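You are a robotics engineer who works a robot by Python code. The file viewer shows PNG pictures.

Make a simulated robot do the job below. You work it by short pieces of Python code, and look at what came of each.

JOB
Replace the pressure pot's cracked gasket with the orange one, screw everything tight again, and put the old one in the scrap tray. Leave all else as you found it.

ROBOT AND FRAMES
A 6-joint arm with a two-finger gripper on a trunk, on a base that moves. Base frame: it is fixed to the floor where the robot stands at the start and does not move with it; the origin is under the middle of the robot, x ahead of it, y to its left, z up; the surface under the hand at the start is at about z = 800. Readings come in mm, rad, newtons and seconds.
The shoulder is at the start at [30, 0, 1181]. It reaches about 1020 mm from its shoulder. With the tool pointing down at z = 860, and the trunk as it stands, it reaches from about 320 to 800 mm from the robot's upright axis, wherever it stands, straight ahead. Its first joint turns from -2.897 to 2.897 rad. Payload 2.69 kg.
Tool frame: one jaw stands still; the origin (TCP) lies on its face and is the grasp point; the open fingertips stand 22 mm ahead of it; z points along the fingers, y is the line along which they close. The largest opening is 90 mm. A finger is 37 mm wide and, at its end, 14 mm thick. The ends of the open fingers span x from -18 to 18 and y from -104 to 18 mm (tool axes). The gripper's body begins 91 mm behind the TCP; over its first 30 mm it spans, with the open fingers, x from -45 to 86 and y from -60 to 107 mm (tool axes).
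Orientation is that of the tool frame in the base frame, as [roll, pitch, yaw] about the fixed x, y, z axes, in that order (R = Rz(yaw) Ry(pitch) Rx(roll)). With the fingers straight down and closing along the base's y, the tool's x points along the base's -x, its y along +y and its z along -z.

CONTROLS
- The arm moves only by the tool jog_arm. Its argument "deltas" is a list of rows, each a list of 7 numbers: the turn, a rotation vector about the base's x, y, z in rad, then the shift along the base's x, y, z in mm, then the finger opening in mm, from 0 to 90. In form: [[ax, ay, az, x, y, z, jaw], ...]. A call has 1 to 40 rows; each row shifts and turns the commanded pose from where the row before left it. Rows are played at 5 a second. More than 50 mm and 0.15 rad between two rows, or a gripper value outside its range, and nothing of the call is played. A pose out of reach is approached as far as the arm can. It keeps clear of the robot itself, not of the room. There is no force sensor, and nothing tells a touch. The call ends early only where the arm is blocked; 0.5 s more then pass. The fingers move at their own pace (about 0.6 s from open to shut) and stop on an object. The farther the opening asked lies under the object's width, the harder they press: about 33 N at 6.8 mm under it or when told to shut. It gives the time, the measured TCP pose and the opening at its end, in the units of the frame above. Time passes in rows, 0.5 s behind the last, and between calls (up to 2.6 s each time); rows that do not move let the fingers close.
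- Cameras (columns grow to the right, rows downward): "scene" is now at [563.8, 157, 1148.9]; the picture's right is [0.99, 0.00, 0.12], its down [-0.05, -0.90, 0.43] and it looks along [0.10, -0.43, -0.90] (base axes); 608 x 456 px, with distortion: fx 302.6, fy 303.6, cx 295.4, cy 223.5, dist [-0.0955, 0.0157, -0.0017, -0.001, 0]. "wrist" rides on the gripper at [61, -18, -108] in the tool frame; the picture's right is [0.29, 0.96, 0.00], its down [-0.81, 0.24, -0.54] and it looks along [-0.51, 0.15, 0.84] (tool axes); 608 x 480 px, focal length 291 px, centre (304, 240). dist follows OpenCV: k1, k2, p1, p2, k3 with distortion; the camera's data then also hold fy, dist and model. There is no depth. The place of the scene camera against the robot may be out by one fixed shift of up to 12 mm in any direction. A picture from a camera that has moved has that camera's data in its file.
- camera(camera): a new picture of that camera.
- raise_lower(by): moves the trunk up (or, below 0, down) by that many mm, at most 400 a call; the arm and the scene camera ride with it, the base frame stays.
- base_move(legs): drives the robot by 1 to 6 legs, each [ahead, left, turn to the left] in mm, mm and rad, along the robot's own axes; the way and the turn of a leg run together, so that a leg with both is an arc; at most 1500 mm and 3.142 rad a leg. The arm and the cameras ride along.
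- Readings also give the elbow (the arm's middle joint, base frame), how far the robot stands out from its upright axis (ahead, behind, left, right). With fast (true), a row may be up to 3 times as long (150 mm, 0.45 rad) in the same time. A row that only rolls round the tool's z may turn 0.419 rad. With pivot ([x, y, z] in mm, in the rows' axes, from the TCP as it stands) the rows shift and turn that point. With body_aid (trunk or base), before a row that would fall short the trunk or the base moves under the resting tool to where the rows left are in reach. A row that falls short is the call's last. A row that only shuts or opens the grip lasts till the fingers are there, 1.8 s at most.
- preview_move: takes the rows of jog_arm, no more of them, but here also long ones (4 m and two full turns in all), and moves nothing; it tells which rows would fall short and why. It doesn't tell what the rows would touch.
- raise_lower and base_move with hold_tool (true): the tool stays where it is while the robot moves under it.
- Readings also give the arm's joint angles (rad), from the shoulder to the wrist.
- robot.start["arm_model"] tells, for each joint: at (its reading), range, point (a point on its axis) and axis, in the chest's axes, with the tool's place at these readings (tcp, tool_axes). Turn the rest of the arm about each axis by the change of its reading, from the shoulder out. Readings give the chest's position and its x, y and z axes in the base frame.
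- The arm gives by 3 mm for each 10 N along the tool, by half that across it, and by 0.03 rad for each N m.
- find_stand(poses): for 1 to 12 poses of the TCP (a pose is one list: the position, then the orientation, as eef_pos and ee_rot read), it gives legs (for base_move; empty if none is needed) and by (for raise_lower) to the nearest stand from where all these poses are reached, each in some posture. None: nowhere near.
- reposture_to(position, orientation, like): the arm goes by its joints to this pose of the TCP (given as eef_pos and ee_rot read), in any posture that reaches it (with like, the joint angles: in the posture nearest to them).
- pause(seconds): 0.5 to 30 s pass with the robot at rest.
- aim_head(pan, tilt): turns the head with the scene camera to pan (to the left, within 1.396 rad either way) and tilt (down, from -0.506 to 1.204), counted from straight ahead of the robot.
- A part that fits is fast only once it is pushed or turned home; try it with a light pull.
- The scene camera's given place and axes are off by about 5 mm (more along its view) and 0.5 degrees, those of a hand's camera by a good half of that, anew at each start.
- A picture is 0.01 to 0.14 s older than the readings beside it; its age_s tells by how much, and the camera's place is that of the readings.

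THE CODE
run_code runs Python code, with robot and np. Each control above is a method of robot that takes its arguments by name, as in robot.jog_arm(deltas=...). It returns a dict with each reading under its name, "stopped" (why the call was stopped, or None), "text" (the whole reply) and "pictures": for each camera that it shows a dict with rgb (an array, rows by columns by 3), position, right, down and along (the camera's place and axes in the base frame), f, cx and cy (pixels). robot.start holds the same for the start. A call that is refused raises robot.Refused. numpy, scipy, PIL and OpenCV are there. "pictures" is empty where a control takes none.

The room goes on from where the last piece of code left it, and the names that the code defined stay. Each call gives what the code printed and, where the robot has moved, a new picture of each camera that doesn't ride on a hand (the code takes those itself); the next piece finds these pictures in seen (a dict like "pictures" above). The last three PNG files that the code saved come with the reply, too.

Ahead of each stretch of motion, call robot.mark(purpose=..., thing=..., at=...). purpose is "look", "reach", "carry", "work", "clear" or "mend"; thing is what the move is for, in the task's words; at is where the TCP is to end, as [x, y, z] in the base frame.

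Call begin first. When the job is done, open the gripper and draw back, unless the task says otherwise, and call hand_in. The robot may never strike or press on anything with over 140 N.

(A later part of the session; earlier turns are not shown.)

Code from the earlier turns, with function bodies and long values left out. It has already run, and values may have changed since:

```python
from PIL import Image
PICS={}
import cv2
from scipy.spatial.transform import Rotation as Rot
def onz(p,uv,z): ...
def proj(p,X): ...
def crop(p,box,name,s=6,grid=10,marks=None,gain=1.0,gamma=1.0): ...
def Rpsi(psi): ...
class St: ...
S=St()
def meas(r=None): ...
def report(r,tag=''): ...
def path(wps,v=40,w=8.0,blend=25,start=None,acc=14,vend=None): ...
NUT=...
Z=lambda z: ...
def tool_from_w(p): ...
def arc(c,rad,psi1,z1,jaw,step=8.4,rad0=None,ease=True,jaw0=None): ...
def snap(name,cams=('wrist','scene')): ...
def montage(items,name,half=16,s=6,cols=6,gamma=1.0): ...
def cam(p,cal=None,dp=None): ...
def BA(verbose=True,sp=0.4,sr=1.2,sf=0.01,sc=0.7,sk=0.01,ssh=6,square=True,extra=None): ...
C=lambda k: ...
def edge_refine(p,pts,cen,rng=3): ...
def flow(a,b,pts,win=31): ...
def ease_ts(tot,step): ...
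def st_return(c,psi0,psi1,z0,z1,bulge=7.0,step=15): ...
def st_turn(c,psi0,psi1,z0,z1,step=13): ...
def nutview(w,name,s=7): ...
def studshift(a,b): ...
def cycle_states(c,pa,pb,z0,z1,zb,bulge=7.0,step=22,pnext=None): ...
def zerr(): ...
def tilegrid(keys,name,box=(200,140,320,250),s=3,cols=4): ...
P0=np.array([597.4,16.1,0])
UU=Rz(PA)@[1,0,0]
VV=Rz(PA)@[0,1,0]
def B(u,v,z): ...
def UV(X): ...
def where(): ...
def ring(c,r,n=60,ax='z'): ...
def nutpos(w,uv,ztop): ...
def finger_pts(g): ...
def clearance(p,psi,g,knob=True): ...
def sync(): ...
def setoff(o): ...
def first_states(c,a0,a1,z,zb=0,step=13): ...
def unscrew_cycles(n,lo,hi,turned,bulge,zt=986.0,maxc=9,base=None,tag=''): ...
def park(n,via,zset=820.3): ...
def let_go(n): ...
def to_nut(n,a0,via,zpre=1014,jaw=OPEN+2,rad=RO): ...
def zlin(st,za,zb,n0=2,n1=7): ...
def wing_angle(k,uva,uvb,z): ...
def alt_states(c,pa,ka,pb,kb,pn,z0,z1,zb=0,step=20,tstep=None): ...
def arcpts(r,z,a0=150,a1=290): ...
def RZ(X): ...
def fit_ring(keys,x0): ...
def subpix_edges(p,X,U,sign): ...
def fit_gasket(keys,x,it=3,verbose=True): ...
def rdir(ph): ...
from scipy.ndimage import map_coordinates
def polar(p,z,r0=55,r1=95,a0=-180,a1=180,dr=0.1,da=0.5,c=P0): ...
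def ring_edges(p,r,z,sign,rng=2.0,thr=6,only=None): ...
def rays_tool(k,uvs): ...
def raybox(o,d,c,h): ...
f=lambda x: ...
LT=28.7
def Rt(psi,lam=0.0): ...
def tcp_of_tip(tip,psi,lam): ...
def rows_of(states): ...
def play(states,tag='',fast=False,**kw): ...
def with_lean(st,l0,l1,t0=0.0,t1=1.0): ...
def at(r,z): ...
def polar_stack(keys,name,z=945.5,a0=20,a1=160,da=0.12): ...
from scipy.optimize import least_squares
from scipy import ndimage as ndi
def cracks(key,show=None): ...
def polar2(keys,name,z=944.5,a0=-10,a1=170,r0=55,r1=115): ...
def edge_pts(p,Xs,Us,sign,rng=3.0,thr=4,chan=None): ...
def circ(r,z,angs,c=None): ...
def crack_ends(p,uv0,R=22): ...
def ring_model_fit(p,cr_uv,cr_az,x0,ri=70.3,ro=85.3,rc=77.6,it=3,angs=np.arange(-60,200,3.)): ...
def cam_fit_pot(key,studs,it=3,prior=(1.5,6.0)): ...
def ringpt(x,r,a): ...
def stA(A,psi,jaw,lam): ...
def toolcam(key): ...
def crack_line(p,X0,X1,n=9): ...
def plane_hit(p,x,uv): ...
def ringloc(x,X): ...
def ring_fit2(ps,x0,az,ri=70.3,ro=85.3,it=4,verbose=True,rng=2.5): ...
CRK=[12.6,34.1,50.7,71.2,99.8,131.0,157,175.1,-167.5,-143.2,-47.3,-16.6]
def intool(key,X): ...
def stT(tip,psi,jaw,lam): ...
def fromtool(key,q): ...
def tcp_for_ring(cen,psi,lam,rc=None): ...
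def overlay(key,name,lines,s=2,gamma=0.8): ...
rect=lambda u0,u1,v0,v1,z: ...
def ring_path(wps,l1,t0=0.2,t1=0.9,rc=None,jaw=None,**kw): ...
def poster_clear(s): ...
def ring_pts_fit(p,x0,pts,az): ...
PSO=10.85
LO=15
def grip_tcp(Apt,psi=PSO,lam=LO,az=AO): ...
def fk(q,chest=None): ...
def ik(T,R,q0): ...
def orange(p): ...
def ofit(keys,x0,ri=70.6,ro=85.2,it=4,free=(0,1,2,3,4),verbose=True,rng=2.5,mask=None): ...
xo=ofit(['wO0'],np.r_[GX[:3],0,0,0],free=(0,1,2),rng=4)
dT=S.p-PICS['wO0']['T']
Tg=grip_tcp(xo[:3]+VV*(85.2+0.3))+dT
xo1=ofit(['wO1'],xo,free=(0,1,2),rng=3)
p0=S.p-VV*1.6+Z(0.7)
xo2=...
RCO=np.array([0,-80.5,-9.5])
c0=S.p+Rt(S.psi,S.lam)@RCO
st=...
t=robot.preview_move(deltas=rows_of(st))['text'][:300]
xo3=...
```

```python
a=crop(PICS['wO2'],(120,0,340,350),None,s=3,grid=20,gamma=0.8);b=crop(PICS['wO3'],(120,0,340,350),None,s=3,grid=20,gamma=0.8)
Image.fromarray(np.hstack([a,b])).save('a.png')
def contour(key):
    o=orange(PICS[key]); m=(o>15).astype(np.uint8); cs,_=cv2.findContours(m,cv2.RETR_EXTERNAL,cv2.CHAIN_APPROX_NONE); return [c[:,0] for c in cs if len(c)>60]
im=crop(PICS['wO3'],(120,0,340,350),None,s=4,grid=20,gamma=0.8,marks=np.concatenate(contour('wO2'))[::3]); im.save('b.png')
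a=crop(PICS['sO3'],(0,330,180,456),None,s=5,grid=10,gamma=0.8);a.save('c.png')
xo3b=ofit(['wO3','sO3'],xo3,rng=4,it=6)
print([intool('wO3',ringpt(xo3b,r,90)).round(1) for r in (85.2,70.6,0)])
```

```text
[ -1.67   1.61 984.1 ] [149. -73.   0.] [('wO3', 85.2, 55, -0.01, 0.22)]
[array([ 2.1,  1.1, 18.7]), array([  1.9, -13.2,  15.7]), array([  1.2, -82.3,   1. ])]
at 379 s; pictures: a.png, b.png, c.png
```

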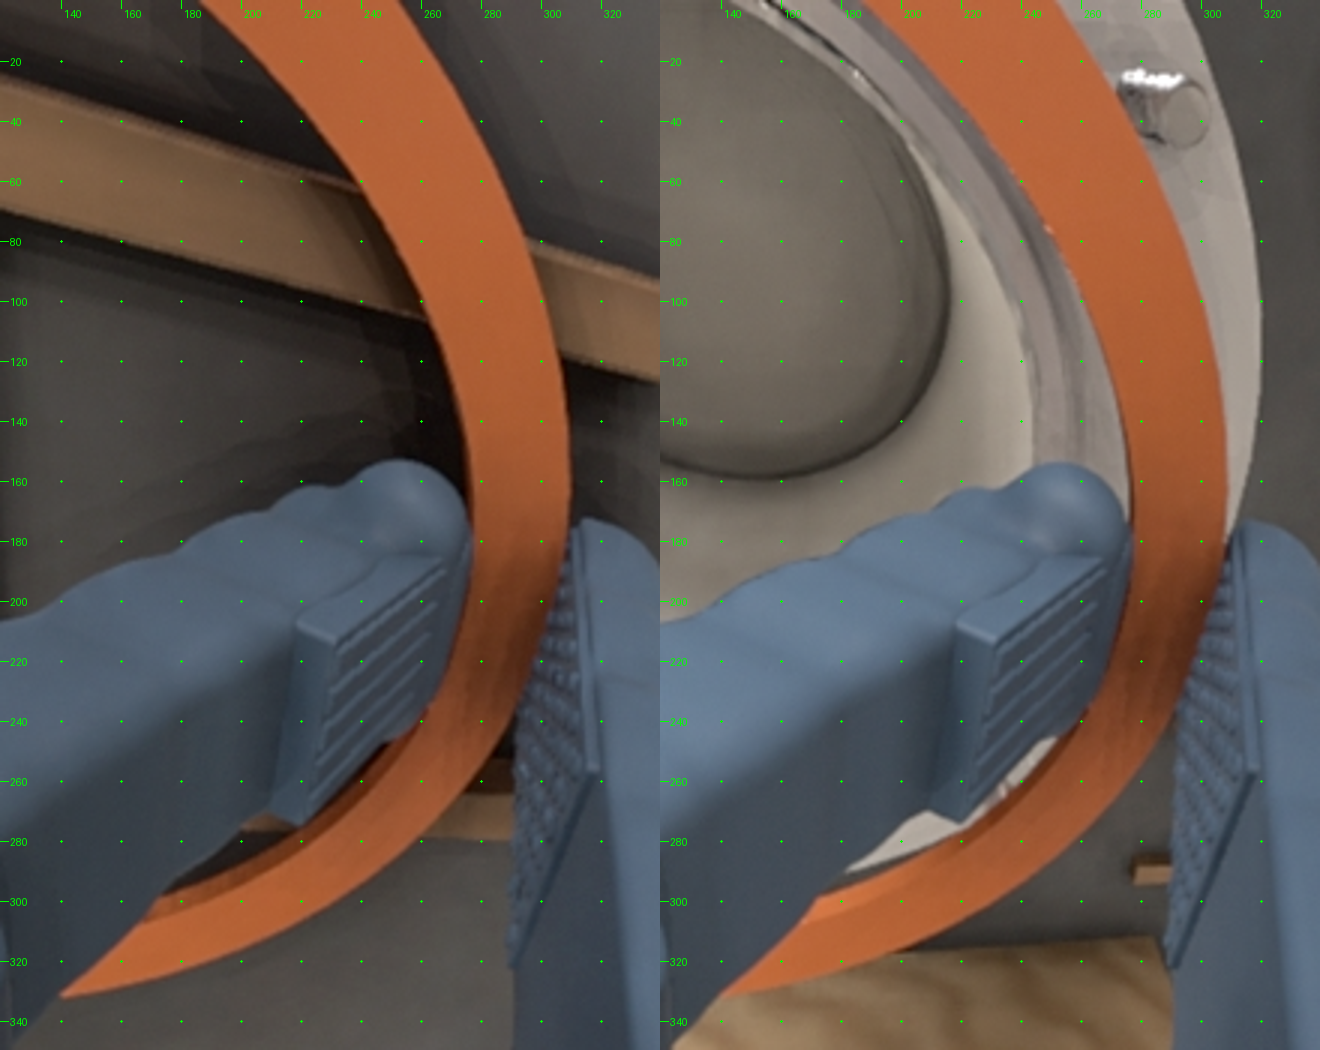

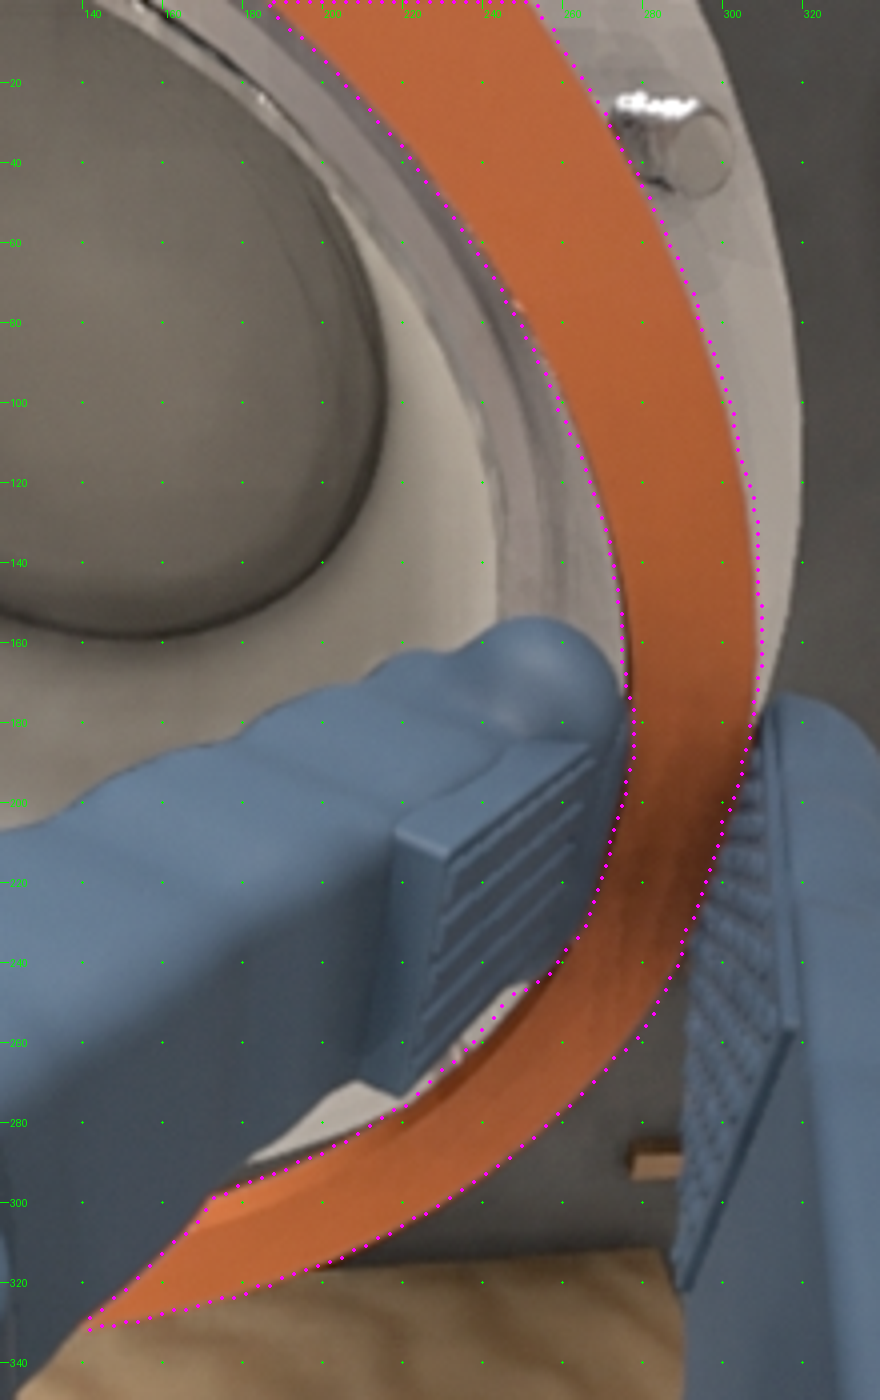

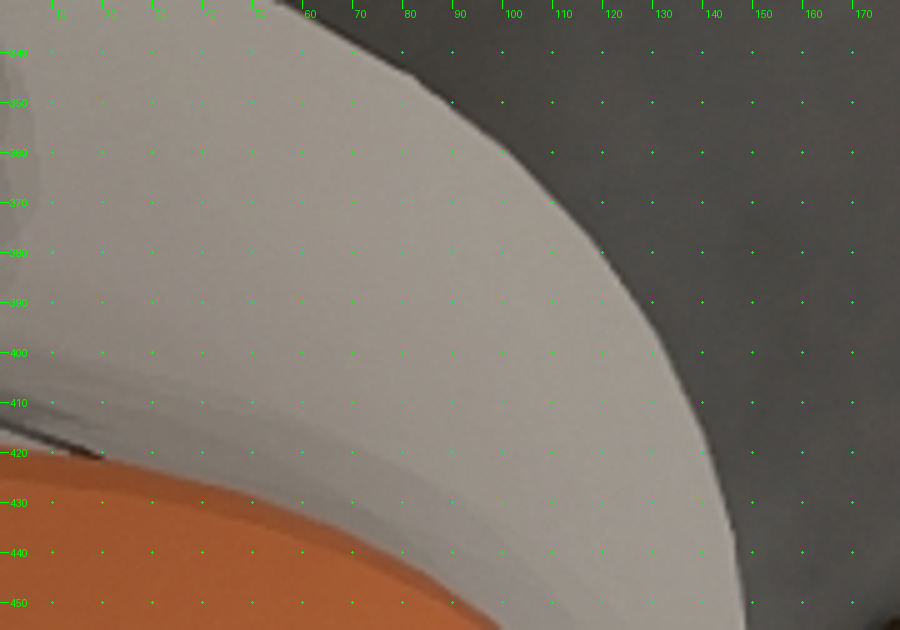

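```python
def oedge(p,ch,Xs,Us,rng):
    """half-level crossing of the orange channel; U points from orange to background"""
    out=[];h,w_=ch.shape; blue=ndi.binary_dilation(p['rgb'][...,2].astype(int)-p['rgb'][...,0]>10,iterations=3)
    for X,U in zip(Xs,Us):
        v=X-p['position']
        if v@p['along']<0.5*np.linalg.norm(v): continue
        a,b=proj(p,X),proj(p,X+U); T=np.cross([0,0,1],U); tt=proj(p,X+T)-a; n=np.array([-tt[1],tt[0]]); n/=np.linalg.norm(n); n*=np.sign(n@(b-a))
        s=np.arange(-rng,rng+.01,0.1); uv=a+np.outer(s,n)
        if uv.min()<1 or uv[:,0].max()>w_-2 or uv[:,1].max()>h-2: continue
        if blue[uv[:,1].round().astype(int),uv[:,0].round().astype(int)].any(): continue
        val=map_coordinates(ch,[uv[:,1],uv[:,0]],order=1); d=np.gradient(val); i=np.argmin(d)
        if not 12<i<len(s)-13: continue
        hi,lo=val[max(0,i-20)],val[min(len(s)-1,i+20)]
        if hi-lo<15 or hi<12 or lo>12: continue
        k=np.nonzero((val[:-1]>=(hi+lo)/2)&(val[1:]<(hi+lo)/2))[0]
        if len(k): out.append(uv[k[np.argmin(abs(k-i))]])
    return np.array(out).reshape(-1,2)
def och(p):
    a=p['rgb'].astype(np.float32); return cv2.GaussianBlur(a[...,0]-1.25*a[...,1]+0.0*a[...,2],(0,0),0.3)
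def ofit2(keys,x0,dims=(70.6,85.2,5.0),it=4,free=(0,1,2,3,4),verbose=True,rng=5,fitdims=False):
    x=np.r_[np.array(x0,float)[:6],dims]; ps=[C(k) for k in keys]; ch=[och(p) for p in ps]; free=list(free)+([6,7,8] if fitdims else [])
    for _ in range(it):
        E=[];R_=Rot.from_rotvec(x[3:6]/1000).as_matrix(); U=np.array([rdir(t) for t in np.arange(0,360,2.)])@R_.T
        for ip,p in enumerate(ps):
            for j,sg in ((7,1),(6,-1)):
                X=x[:3]+U*x[j]; facing=((X-p['position'])*U).sum(1)*sg
                for bot,ok in ((0,facing>0),(1,facing<=0)):
                    e=oedge(p,ch[ip],X[ok]-bot*x[8]*R_[:,2],U[ok]*sg,rng)
                    if len(e): E.append((ip,j,bot,e))
        def f(y,det=False):
            xx=x.copy(); xx[free]=y; out=[]; n=Rot.from_rotvec(xx[3:6]/1000).as_matrix()[:,2]
            for ip,j,bot,e in E:
                x2=xx.copy(); x2[:3]-=n*bot*xx[8]; L=ringloc(x2,plane_hit(ps[ip],x2,e)); out.append(np.hypot(L[:,0],L[:,1])-xx[j])
            return out if det else np.concatenate(out)
        x[free]=least_squares(f,x[free],loss='cauchy',f_scale=0.4).x
    if verbose: print(UV(x[:3]),x[3:6].round(0),x[6:].round(2),[(keys[ip],j,bot,len(r),round(float(np.median(r)),2),round(float(np.std(r)),2)) for (ip,j,bot,e),r in zip(E,f(x[free],True))])
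    return x
xa=ofit2(['wO0'],xo,free=(0,1),fitdims=True); xb=ofit2(['wO1'],xo1,free=(0,1,2),fitdims=True)
DIMS=tuple((xa[6:]+xb[6:])/2)
for k,x0 in (('O1',xo1),('O2',xo2),('O3',np.r_[PICS['wO3']['T']+PICS['wO3']['R']@RCO,45,0,0])):
    for keys in (['w'+k],['w'+k,'s'+k]):
        if keys[-1] not in PICS: continue
        x=ofit2(keys,x0,DIMS,it=5); print('   ',[intool('w'+k,ringpt(x[:6],r,90)).round(1) for r in (85.2,70.6,0)])
```

```text
[204.97 291.5  810.6 ] [0. 0. 0.] [70.6  85.12  4.74] [('wO0', 7, 0, 48, -0.0, 0.15), ('wO0', 6, 0, 8, 0.02, 0.08), ('wO0', 6, 1, 20, -0.02, 0.18)]
Traceback (most recent call last):
  File "code122", line 38, in <module>
    xa=ofit2(['wO0'],xo,free=(0,1),fitdims=True); xb=ofit2(['wO1'],xo1,free=(0,1,2),fitdims=True)
                                                     ~~~~~^^^^^^^^^^^^^^^^^^^^^^^^^^^^^^^^^^^^^^^
  File "code122", line 35, in ofit2
    x[free]=least_squares(f,x[free],loss='cauchy',f_scale=0.4).x
            ~~~~~~~~~~~~~^^^^^^^^^^^^^^^^^^^^^^^^^^^^^^^^^^^^^
  File "code122", line 34, in f
    return out if det else np.concatenate(out)
                           ~~~~~~~~~~~~~~^^^^^
ValueError: need at least one array to concatenate
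at 379 s; pictures: none, as the robot has not moved
```

```python
DIMS=tuple(xa[6:])
for k,x0 in (('O1',xo1),('O2',xo2),('O3',np.r_[PICS['wO3']['T']+PICS['wO3']['R']@RCO,45,0,0])):
    for keys in (['w'+k],['w'+k,'s'+k]):
        if keys[-1] not in PICS: continue
        x=ofit2(keys,x0,DIMS,it=5); print('   ',[intool('w'+k,ringpt(x[:6],r,90)).round(1) for r in (85.2,70.6,0)])
xo3=x
x=ofit2(['wO1'],xo1,DIMS,it=5,free=(0,1,2)); print('   ',[intool('wO1',ringpt(x[:6],r,90)).round(1) for r in (85.2,70.6,0)])
```

```text
[205.49 292.2  810.74] [ 0. -3.  0.] [70.6  85.12  4.74] [('wO1', 7, 0, 47, 0.01, 0.12), ('wO1', 6, 0, 10, -0.0, 0.05), ('wO1', 6, 1, 16, -0.07, 0.23)]
    [array([ 0.3, -2.2, 16.9]), array([  0.2, -16.3,  13.1]), array([ -0.2, -84.5,  -5. ])]
[205.58 294.76 812.31] [-30. -17.   0.] [70.6  85.12  4.74] [('wO2', 7, 0, 47, -0.0, 0.16), ('wO2', 6, 1, 27, -0.05, 0.26)]
    [array([ 0.3,  1.7, 17.9]), array([  0.3, -12.3,  13.7]), array([ -0.2, -80. ,  -6.4])]
[ -0.68   2.13 987.06] [ 91. -49.   0.] [70.6  85.12  4.74] [('wO3', 7, 0, 52, 0.0, 0.12), ('wO3', 6, 1, 31, -0.03, 0.16)]
    [array([ 0.8,  1.5, 20.5]), array([  0.7, -12.6,  16.7]), array([  0.2, -80.8,  -1.6])]
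[ -1.38   1.08 987.48] [111. -42.   0.] [70.6  85.12  4.74] [('wO3', 7, 0, 49, -0.04, 0.15), ('wO3', 6, 1, 31, 0.02, 0.28), ('sO3', 7, 1, 13, -0.03, 0.24)]
    [array([ 1.5,  1.1, 18. ]), array([  1.4, -13.1,  14.5]), array([  0.9, -81.6,  -2.4])]
[205.38 292.03 811.13] [0. 0. 0.] [70.6  85.12  4.74] [('wO1', 7, 0, 47, 0.02, 0.13), ('wO1', 6, 0, 9, -0.03, 0.06), ('wO1', 6, 1, 16, -0.03, 0.28)]
    [array([ 0.4, -2.2, 16.4]), array([  0.3, -16.4,  12.7]), array([ -0. , -84.6,  -5.4])]
at 379 s; pictures: none, as the robot has not moved
```

```python
def Rt(psi,lam=0.0):
    lam=np.atleast_1d(lam); ro=lam[1] if len(lam)>1 else 0.0
    return Rpsi(psi)@Rot.from_euler('y',ro,degrees=True).as_matrix()@Rot.from_euler('x',-lam[0],degrees=True).as_matrix()
RCO=intool('wO3',xo3[:3]); S.lam=np.array([20.,0.]); L1=np.array([17.3,2.8])
c0=S.p+Rt(S.psi,S.lam)@RCO; print(UV(c0))
n0=PICS['wO3']['R'].T@Rot.from_rotvec(xo3[3:6]/1000).as_matrix()[:,2]; n1=Rt(PSO,L1)@n0; print('normal after',n1@UU,n1@VV)
st=ring_path([(B(0,-1,983),PSO,7.5),(B(0,-2.5,959),PSO,7.5)],L1,0.0,0.6,rc=RCO,v=7,acc=4,blend=5)
print(len(st))
play(st,'lower'); snap('O4')
Image.fromarray(PICS['wO4']['rgb']).resize((1216,960),Image.BICUBIC).save('a.png')
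P=PICS['wO4']
xo4=ofit2(['wO4','sO4'],np.r_[P['T']+P['R']@RCO,50,10,0],DIMS,it=5); print('   ',[intool('wO4',ringpt(xo4[:6],r,90)).round(1) for r in (85.2,70.6,0)])
print(proj(cam(P,dp=np.zeros(6)),[np.r_[NUT[n][:2],979.5] for n in ('NL','FL')]))
crop(PICS['sO4'],(0,300,180,456),'c.png',s=5,grid=10,gamma=0.8)
```

```text
[ -0.91   1.38 988.92]
normal after -0.018461955103901542 -0.06080888295972385
6
lower t=380.9 cmd=[585.02  91.25 980.94] psi=10.8 | meas=[584.9  92.3 981.1] d=[-0.12  1.05  0.16] dpsi=-0.98 lean=[-5.83 16.38] gap=13.3 q7=-0.489 stop=None
  snap O4 T [585.48  91.52 981.25] d [0.47 0.26 0.31] lean [-6.   16.38]
[  0.16  -2.42 960.82] [41. 14.  0.] [70.6  85.12  4.74] [('wO4', 7, 0, 52, -0.07, 0.14), ('wO4', 6, 1, 30, 0.15, 0.37), ('sO4', 7, 1, 12, -0.08, 0.22)]
    [array([ 1.5,  1. , 18. ]), array([  1.4, -13.1,  14.2]), array([  0.8, -81.3,  -4.1])]
[[325.86  34.62]
 [249.03 330.08]]
at 381 s; pictures: scene, a.png, c.png
```

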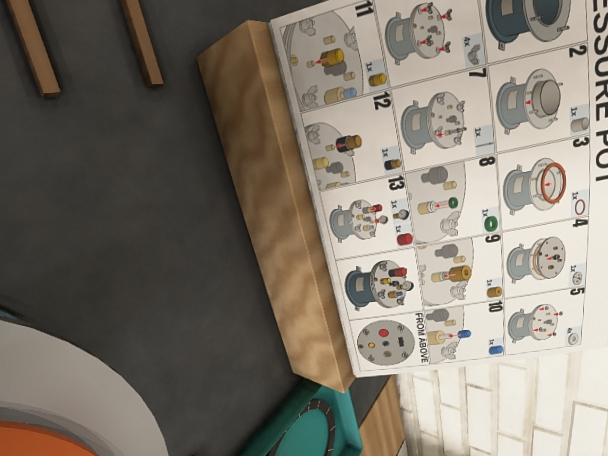

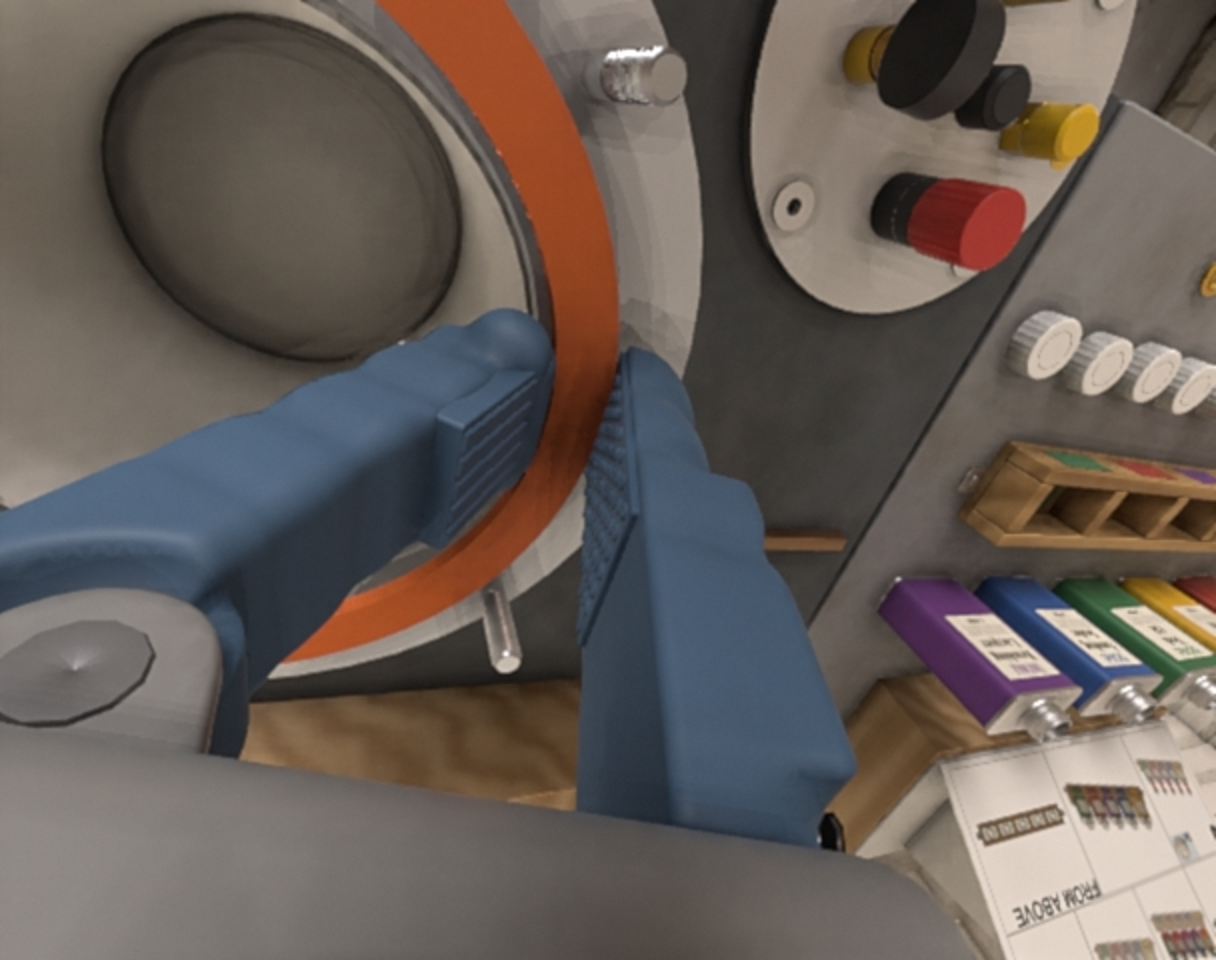

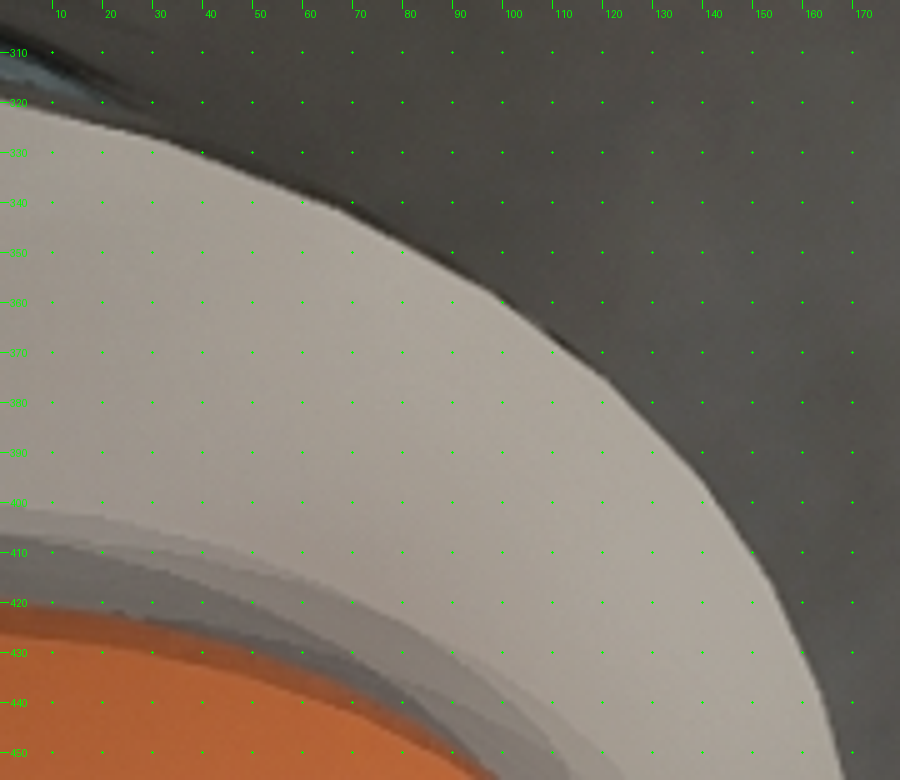

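```python
a=crop(PICS['wO4'],(225,305,285,365),None,s=8);b=crop(PICS['wO4'],(300,8,360,68),None,s=8)
Image.fromarray(np.hstack([a,b])).save('a.png')
def share_dp(name):
    w=PICS['w'+name]; s=PICS['s'+name]; dp=w['dp']; Rr=Rot.from_rotvec(dp[3:]/1000).as_matrix()
    a=cam(w,dp=np.zeros(6))['position']; b=cam(s,dp=np.zeros(6))['position']
    s['dp']=np.r_[dp[:3]+Rr@(b-a)-(b-a),dp[3:]]
cam_fit_pot('wO4',{'NL':np.array([333.3,37.8]),'FL':np.array([253.3,331.3])}); share_dp('O4')
x=ofit2(['wO4','sO4'],xo4,DIMS,it=5); print('   ',[intool('wO4',ringpt(x[:6],r,90)).round(1) for r in (85.2,70.6,0)],[UV(ringpt(x[:6],85.2,a)).round(1) for a in (0,90,180,270)]); xo4=x
x=ofit2(['wO4'],xo4,DIMS,it=5); print('   ',[intool('wO4',ringpt(x[:6],r,90)).round(1) for r in (85.2,70.6,0)],[UV(ringpt(x[:6],85.2,a)).round(1) for a in (0,90,180,270)])
p=C('sO4'); X,U=circ(109.6,942.8,np.arange(0,120,2.)); e=edge_pts(p,X,U,-1,rng=4,thr=10); print('scene flange',len(e),np.round([RZ(onz(p,q,942.8))[0] for q in e],1))
print('tip',UV(fromtool('wO4',[0,0,LT])))
```

```text
wO4 dp [ 0.27 -1.54 -0.72 -7.3  -0.23  0.23] 32 res [ 0.1 -0.1  0.3  0.4] 0.18
[  0.    -4.86 960.26] [34. 14.  0.] [70.6  85.12  4.74] [('wO4', 7, 0, 52, -0.08, 0.14), ('wO4', 6, 1, 30, 0.15, 0.36), ('sO4', 7, 1, 12, -0.1, 0.22)]
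    [array([ 1.4,  1. , 18. ]), array([  1.3, -13.1,  14.2]), array([  0.8, -81.3,  -4.1])] [array([ 85.2,  -4.8, 959.7]), array([  0. ,  80.3, 963.3]), array([-85.2,  -4.9, 960.9]), array([ -0. , -90. , 957.2])]
[  0.99  -3.35 959.31] [10.  5.  0.] [70.6  85.12  4.74] [('wO4', 7, 0, 53, -0.03, 0.1), ('wO4', 6, 1, 31, 0.05, 0.21)]
    [array([ 0.3,  1.6, 21.3]), array([  0.2, -12.4,  17.2]), array([ -0.2, -80.1,  -2.8])] [array([ 86.2,  -3.4, 959.1]), array([  1. ,  81.8, 960.3]), array([-84.2,  -3.4, 959.5]), array([  1. , -88.5, 958.4])]
scene flange 21 [109.9 109.7 109.7 109.7 109.5 109.4 109.3 109.5 109.2 109.1 109.1 109.2 108.9 108.9 108.9 108.9 108.7 108.7 108.8 108.6 108.4]
tip [  0.9   82.45 952.72]
at 381 s; pictures: a.png
```

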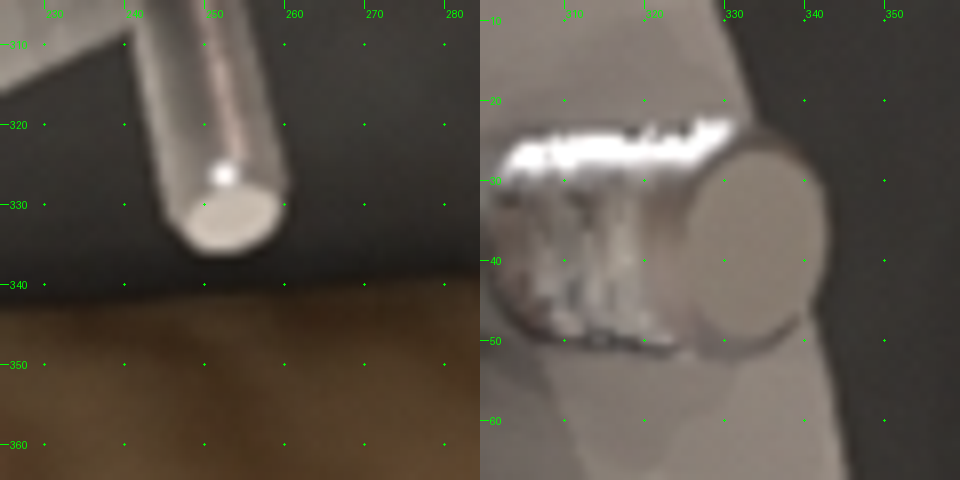

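```python
def stP(Apt,psi,jaw,lam,az): return (Apt-Rt(psi,lam)@[0,0,az],psi,jaw,np.array(lam,float))
A2=S.p+Rt(S.psi,S.lam)@[0,0,19.]
seq=[(0,0.0,-1.0,18.2),(-0.2,0.3,-3,19.2),(-0.4,0.5,-5.2,19.8),(-0.4,0.8,-6.4,19.8),(-0.4,2.0,-6.5,19.8),(-0.4,3.5,-6.5,19.8),(-0.4,4.6,-6.5,19.8)]
st=[stP(A2+UU*du+VV*dv+Z(dz),PSO,7.5,(l,2.4),19.) for du,dv,dz,l in seq]
robot.mark(purpose='carry',thing='orange gasket',at=[float(v) for v in st[-1][0]])
play(st,'seat'); snap('O5')
P=PICS['wO5']
print(proj(cam(P,dp=PICS['wO4']['dp']),[np.r_[NUT[n][:2],979.5] for n in ('NL','FL')]))
a=crop(P,(220,310,280,370),None,s=8);b=crop(P,(305,5,365,65),None,s=8)
Image.fromarray(np.hstack([a,b])).save('b.png')
Image.fromarray(PICS['wO5']['rgb']).resize((1216,960),Image.BICUBIC).save('a.png')
crop(PICS['sO5'],(0,300,180,456),'c.png',s=5,grid=10,gamma=0.8)
```

```text
seat t=382.4 cmd=[583.77  94.9  974.18] psi=10.8 | meas=[584.5  93.9 973.5] d=[ 0.73 -1.   -0.68] dpsi=-0.85 lean=[-5.87 18.58] gap=13.3 q7=-0.574 stop=None
  snap O5 T [584.13  93.14 973.17] d [ 0.35 -1.75 -1.01] lean [-5.79 18.43]
[[339.89  40.24]
 [252.39 345.38]]
at 382 s; pictures: scene, b.png, a.png, c.png
```

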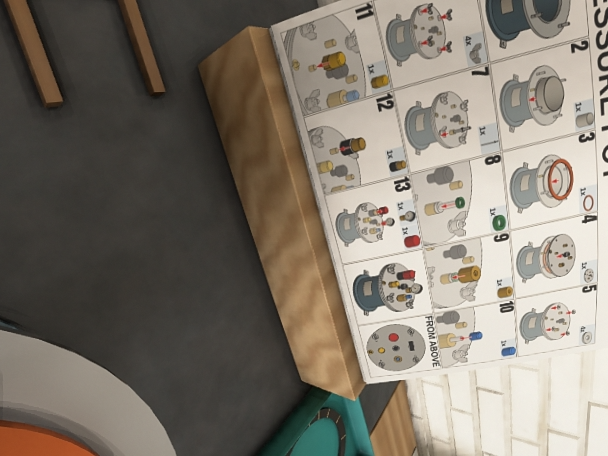

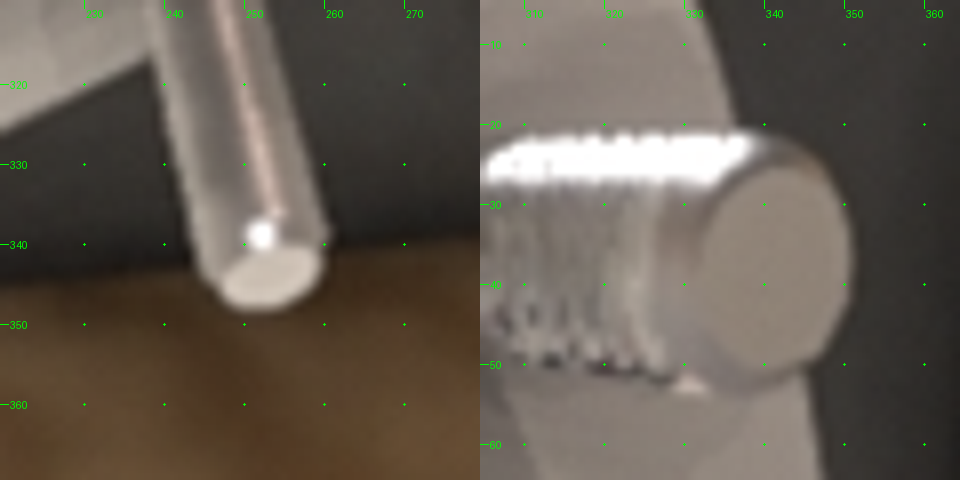

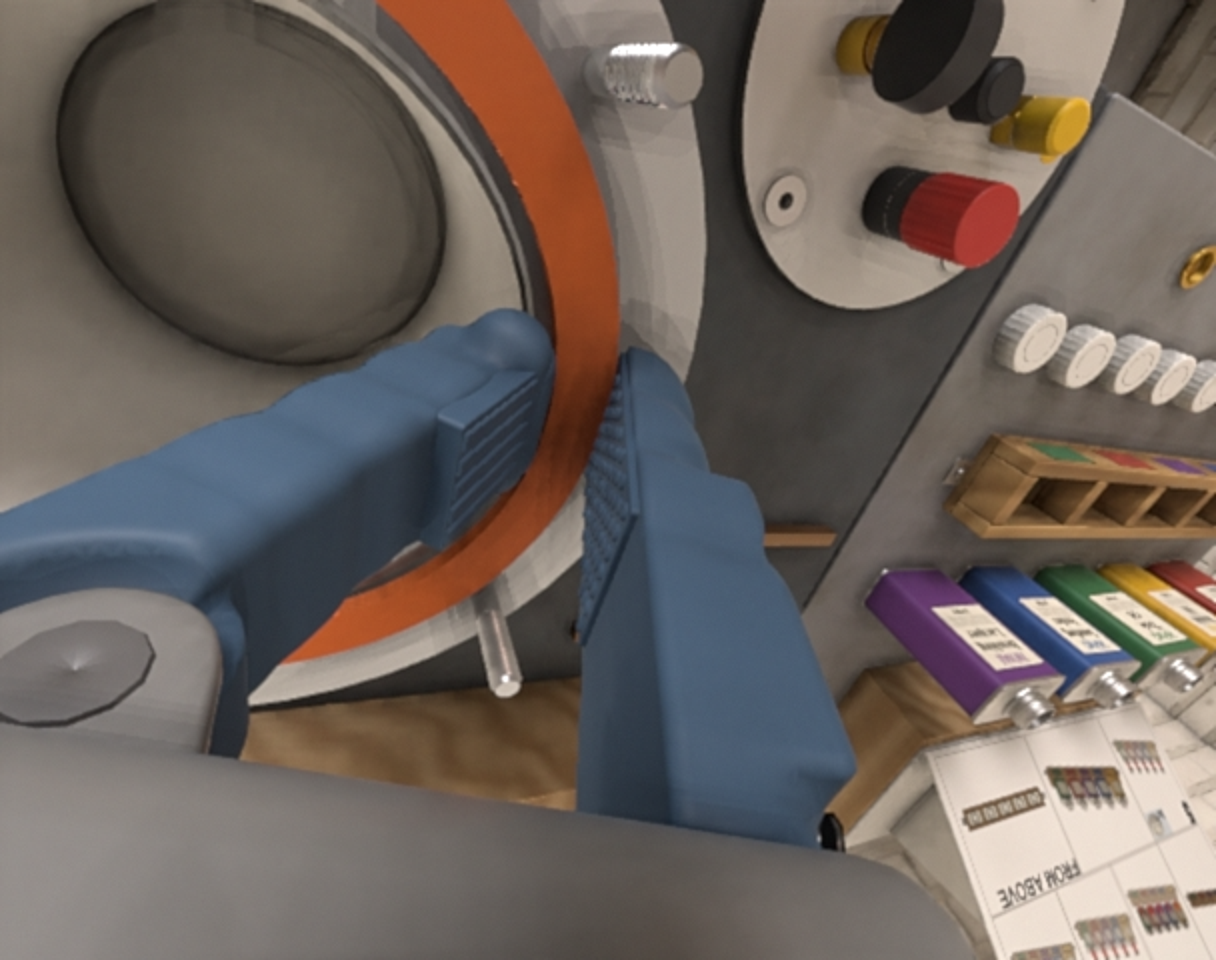

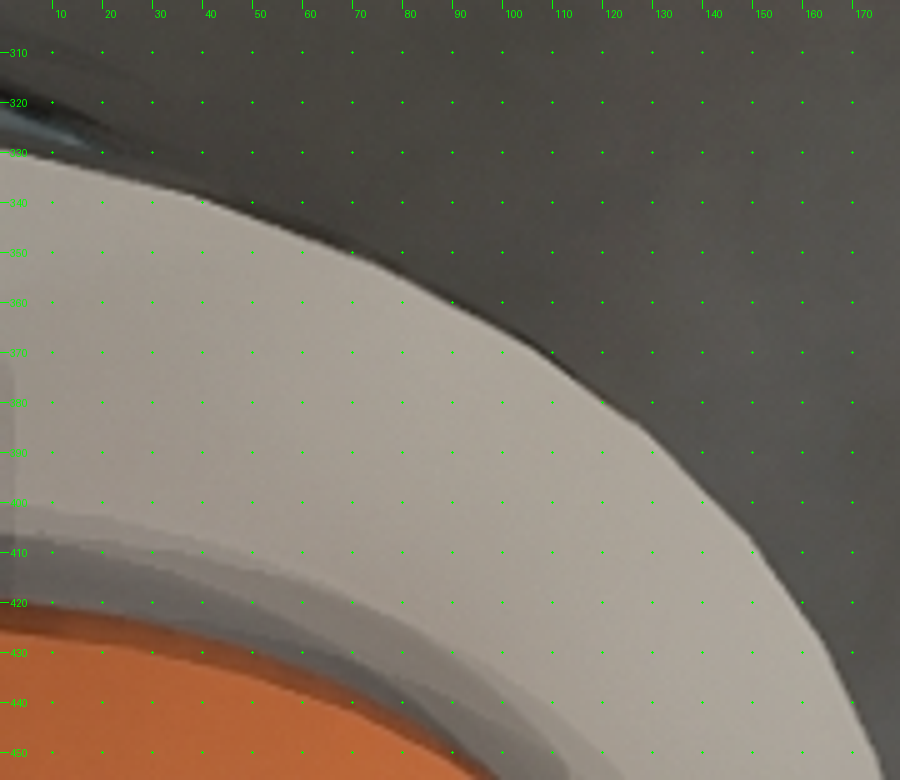

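```python
cam_fit_pot('wO5',{'NL':np.array([341.5,38.0]),'FL':np.array([253.3,344.2])}); share_dp('O5')
P=PICS['wO5']; x0=np.r_[P['T']+P['R']@RCO,60,10,0]
for keys in (['wO5','sO5'],['wO5']):
    x=ofit2(keys,x0,DIMS,it=6); print('   ',[intool('wO5',ringpt(x[:6],r,90)).round(1) for r in (85.2,70.6,0)],[UV(ringpt(x[:6],85.2,a)).round(1) for a in (0,90,180,270)])
print('tip',UV(fromtool('wO5',[0,0,LT])))
polar2(['wO4','wO5'],'c.png')
```

```text
wO5 dp [ 0.91 -2.24 -1.05 -1.45 -0.11 -0.83] 31 res [0.1 0.  0.1 0.2] 0.19
[  0.17  -2.16 949.64] [64. 12.  0.] [70.6  85.12  4.74] [('wO5', 7, 0, 52, -0.02, 0.12), ('wO5', 6, 1, 31, 0.19, 0.29), ('sO5', 7, 1, 12, -0.13, 0.34)]
    [array([ 1.1,  1.2, 18.4]), array([  1. , -12.9,  14.4]), array([  0.6, -80.8,  -4.8])] [array([ 85.4,  -2.2, 949.6]), array([  0.2,  82.9, 955.2]), array([-85. ,  -2.2, 949.6]), array([  0.2, -87.2, 944.1])]
[  0.97  -0.79 948.59] [46.  2.  0.] [70.6  85.12  4.74] [('wO5', 7, 0, 53, -0.07, 0.11), ('wO5', 6, 1, 32, 0.06, 0.21)]
    [array([ 0.2,  1.7, 21.3]), array([  0.1, -12.3,  17.1]), array([ -0.2, -79.8,  -3.4])] [array([ 86.2,  -0.8, 949.2]), array([  1. ,  84.3, 952.5]), array([-84.2,  -0.8, 948. ]), array([  1. , -85.9, 944.7])]
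tip [  0.86  85.17 945.  ]
at 382 s; pictures: c.png
```

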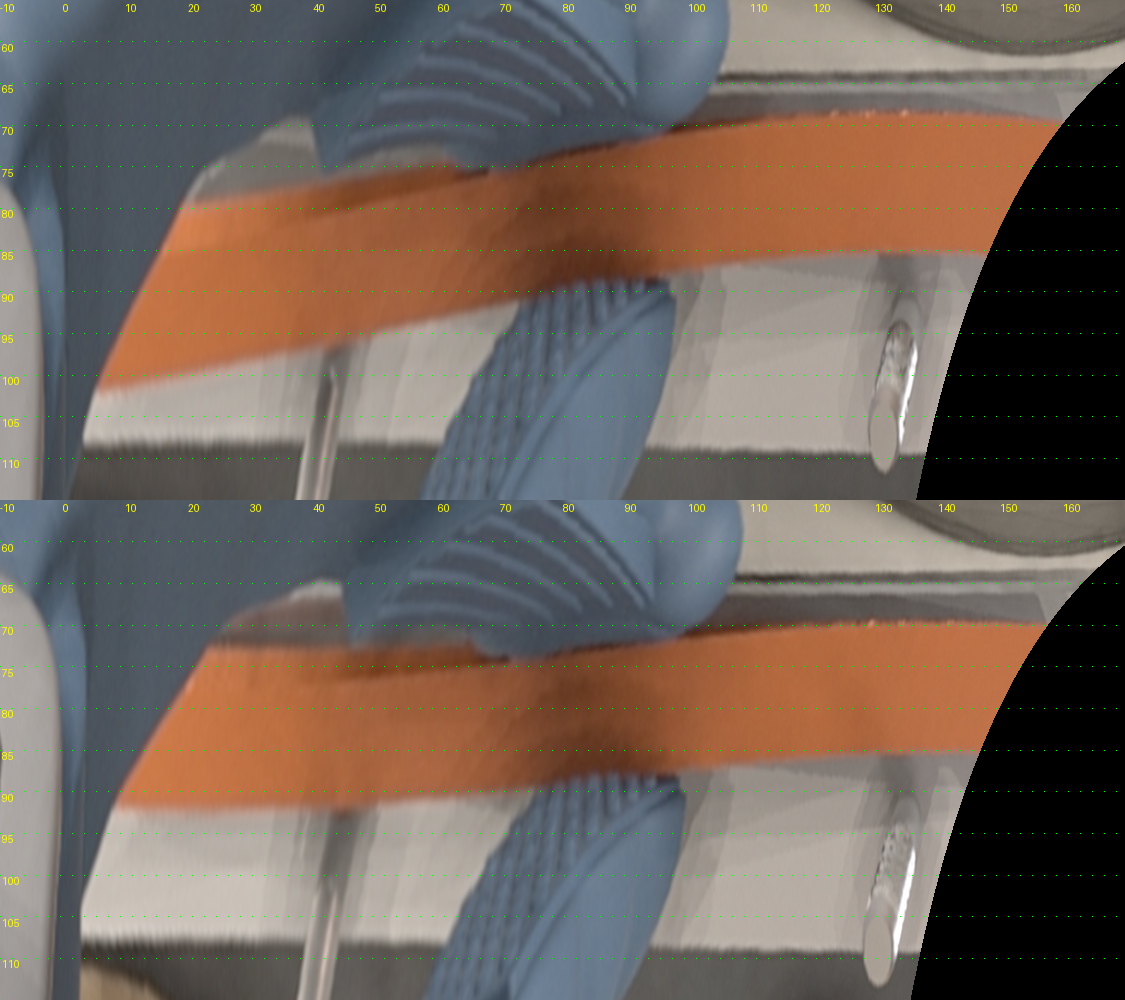

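```python
p0=S.p.copy(); p1=p0+VV*1.8-UU*0.3
play([(p0+VV*1.0-UU*0.2,PSO,7.5,S.lam),(p1,PSO,7.5,S.lam),(p1,PSO,7.5,S.lam),(p1,PSO,15,S.lam),(p1,PSO,22,S.lam)],'release'); snap('O6')
P=PICS['wO6']
print(proj(cam(P,dp=PICS['wO5']['dp']),[np.r_[NUT[n][:2],979.5] for n in ('NL','FL')]))
a=crop(P,(220,310,280,370),None,s=8);b=crop(P,(305,5,365,65),None,s=8)
Image.fromarray(np.hstack([a,b])).save('b.png')
Image.fromarray(PICS['wO6']['rgb']).resize((1216,960),Image.BICUBIC).save('a.png')
P['dp']=PICS['wO5']['dp']
polar2(['wG6','wO6'],'c.png')
```

```text
release t=383.9 cmd=[583.14  96.61 974.18] psi=10.8 | meas=[583.4  96.1 975.1] d=[ 0.26 -0.51  0.92] dpsi=-0.83 lean=[-5.65 18.35] gap=20.7 q7=-0.56 stop=None
  snap O6 T [583.91  95.83 974.24] d [ 0.78 -0.78  0.06] lean [-5.64 18.21]
[[332.28  33.52]
 [247.86 342.59]]
at 384 s; pictures: scene, b.png, a.png, c.png
```

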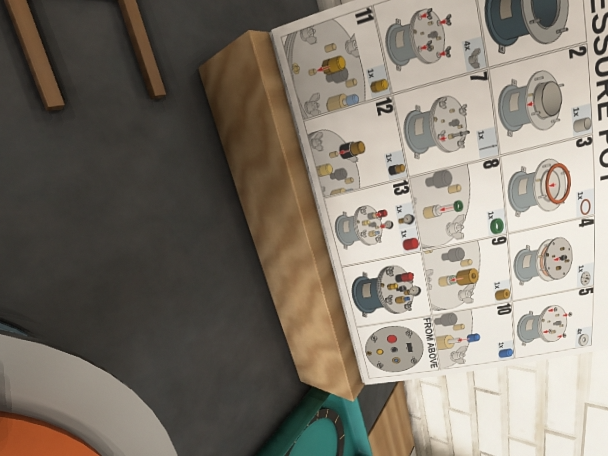

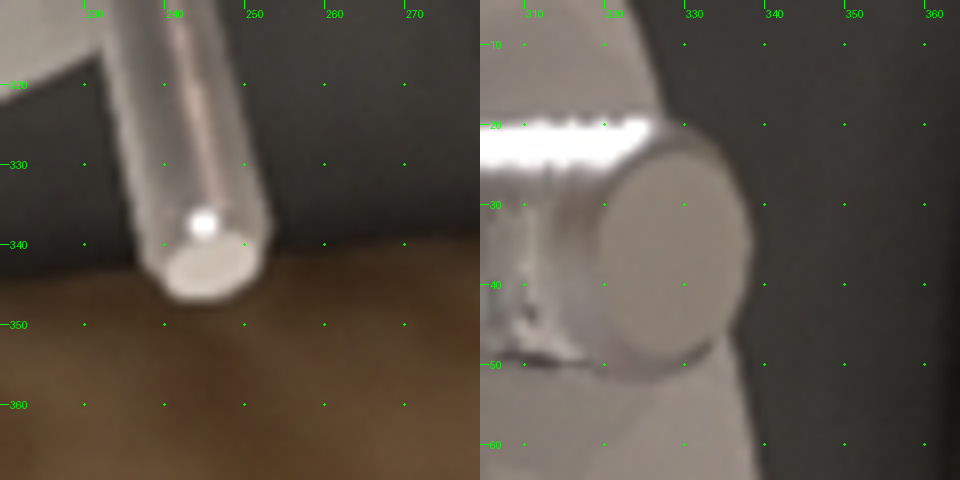

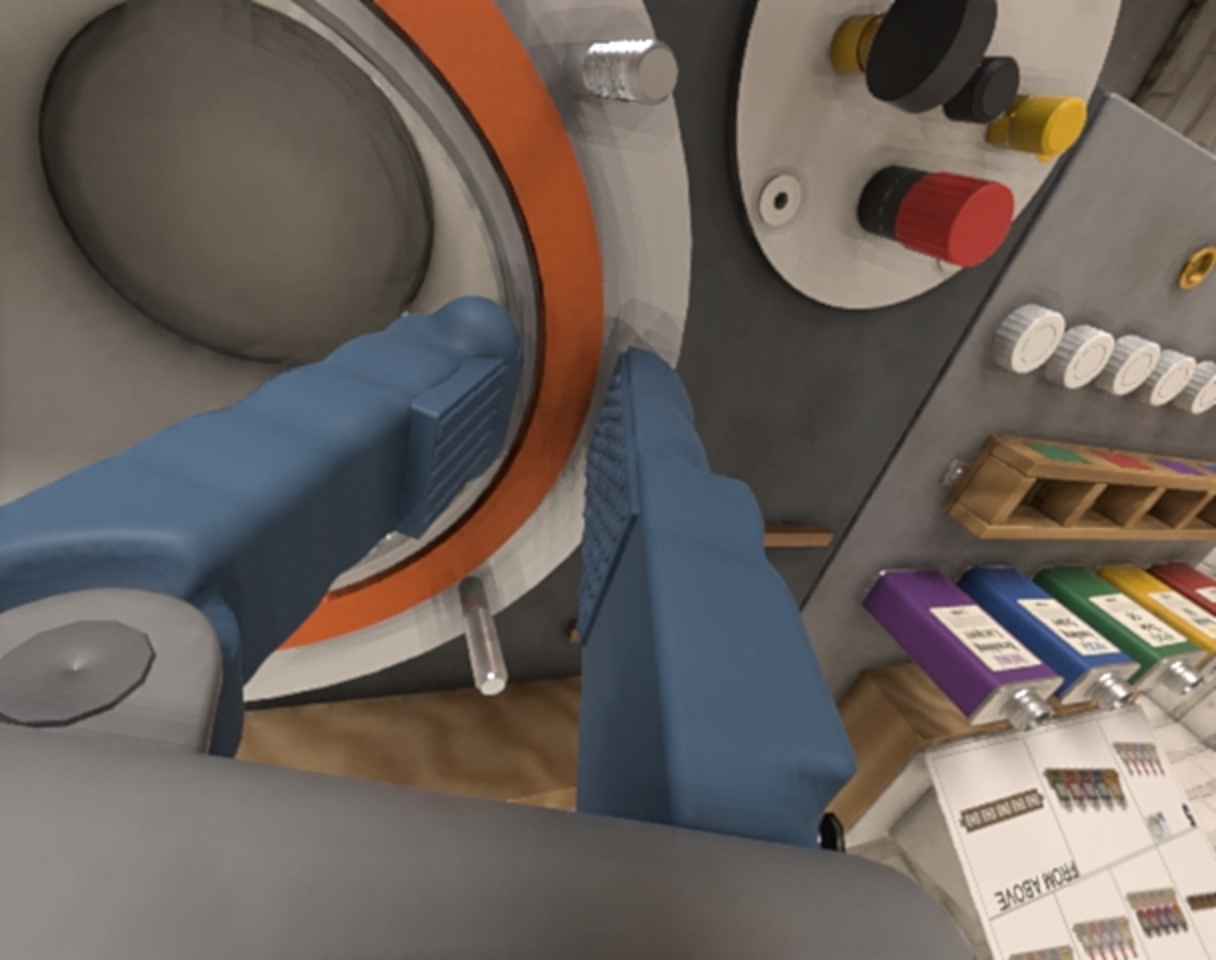

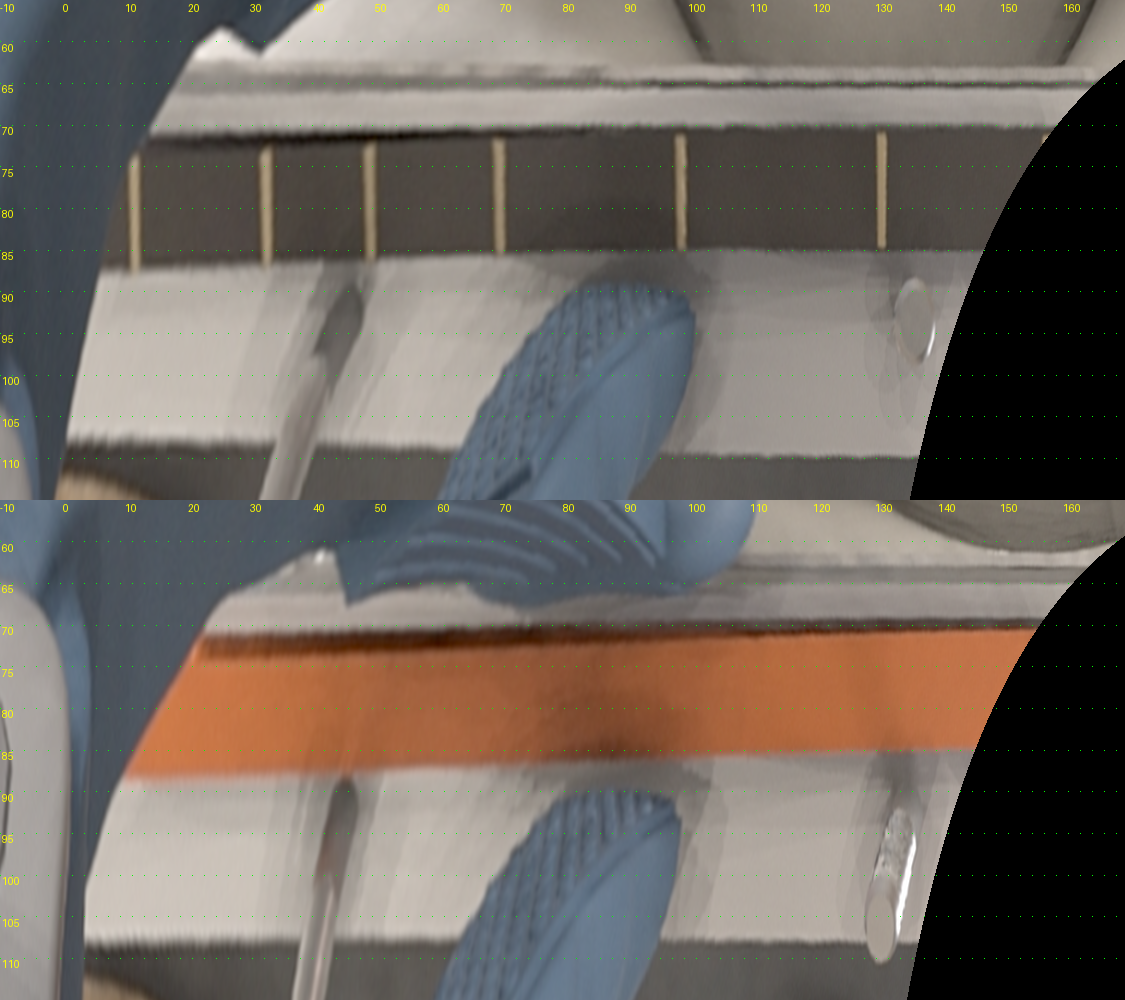

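```python
cam_fit_pot('wO6',{'NL':np.array([328.6,36.0]),'FL':np.array([245.9,342.7])}); share_dp('O6')
def otop(keys,x0,free):  # top outer edge only + scene
    return ofit2(keys,x0,DIMS,it=5,free=free)
x=ofit(['wO6'],np.r_[P0[:2],947.5,0,0,0],ri=70.6,ro=85.12,free=(0,1,2))
x=ofit(['wO6'],np.r_[P0[:2],947.5,0,0,0],ri=70.6,ro=85.12,free=(0,1))
x=ring_fit2([C('wG6')],np.r_[P0[:2],947.5,0,0,0],CRK)
polar2(['wG6','wO6'],'c.png',z=947.3)
crop(PICS['sO6'],(0,300,180,456),'b.png',s=5,grid=10,gamma=0.8)
crop(PICS['wO6'],(130,0,400,360),'a.png',s=3,grid=0,gamma=0.8)
```

```text
wO6 dp [ 0.08 -1.71 -0.58 -1.81  0.44 -0.47] 34 res [ 0.2 -0.1  0.2  0.4] 0.23
[ -0.07   0.57 947.17] [0. 0. 0.] [('wO6', 85.12, 67, -0.01, 0.1)]
[ -0.28   0.37 947.5 ] [0. 0. 0.] [('wO6', 85.12, 67, -0.01, 0.11)]
[  0.11  -0.33 945.23] [16. -8. -3.] [(0, 'r', 85.3, 42, -0.1), (0, 'r', 70.3, 32, 0.08), (0, 'a', 12.6, 9, 0.18), (0, 'a', 34.1, 9, -0.03), (0, 'a', 50.7, 9, -0.07), (0, 'a', 71.2, 9, -0.07), (0, 'a', 99.8, 9, -0.22), (0, 'a', 131.0, 9, 0.17), (0, 'a', -47.3, 3, 0.1)]
at 384 s; pictures: c.png, b.png, a.png
```

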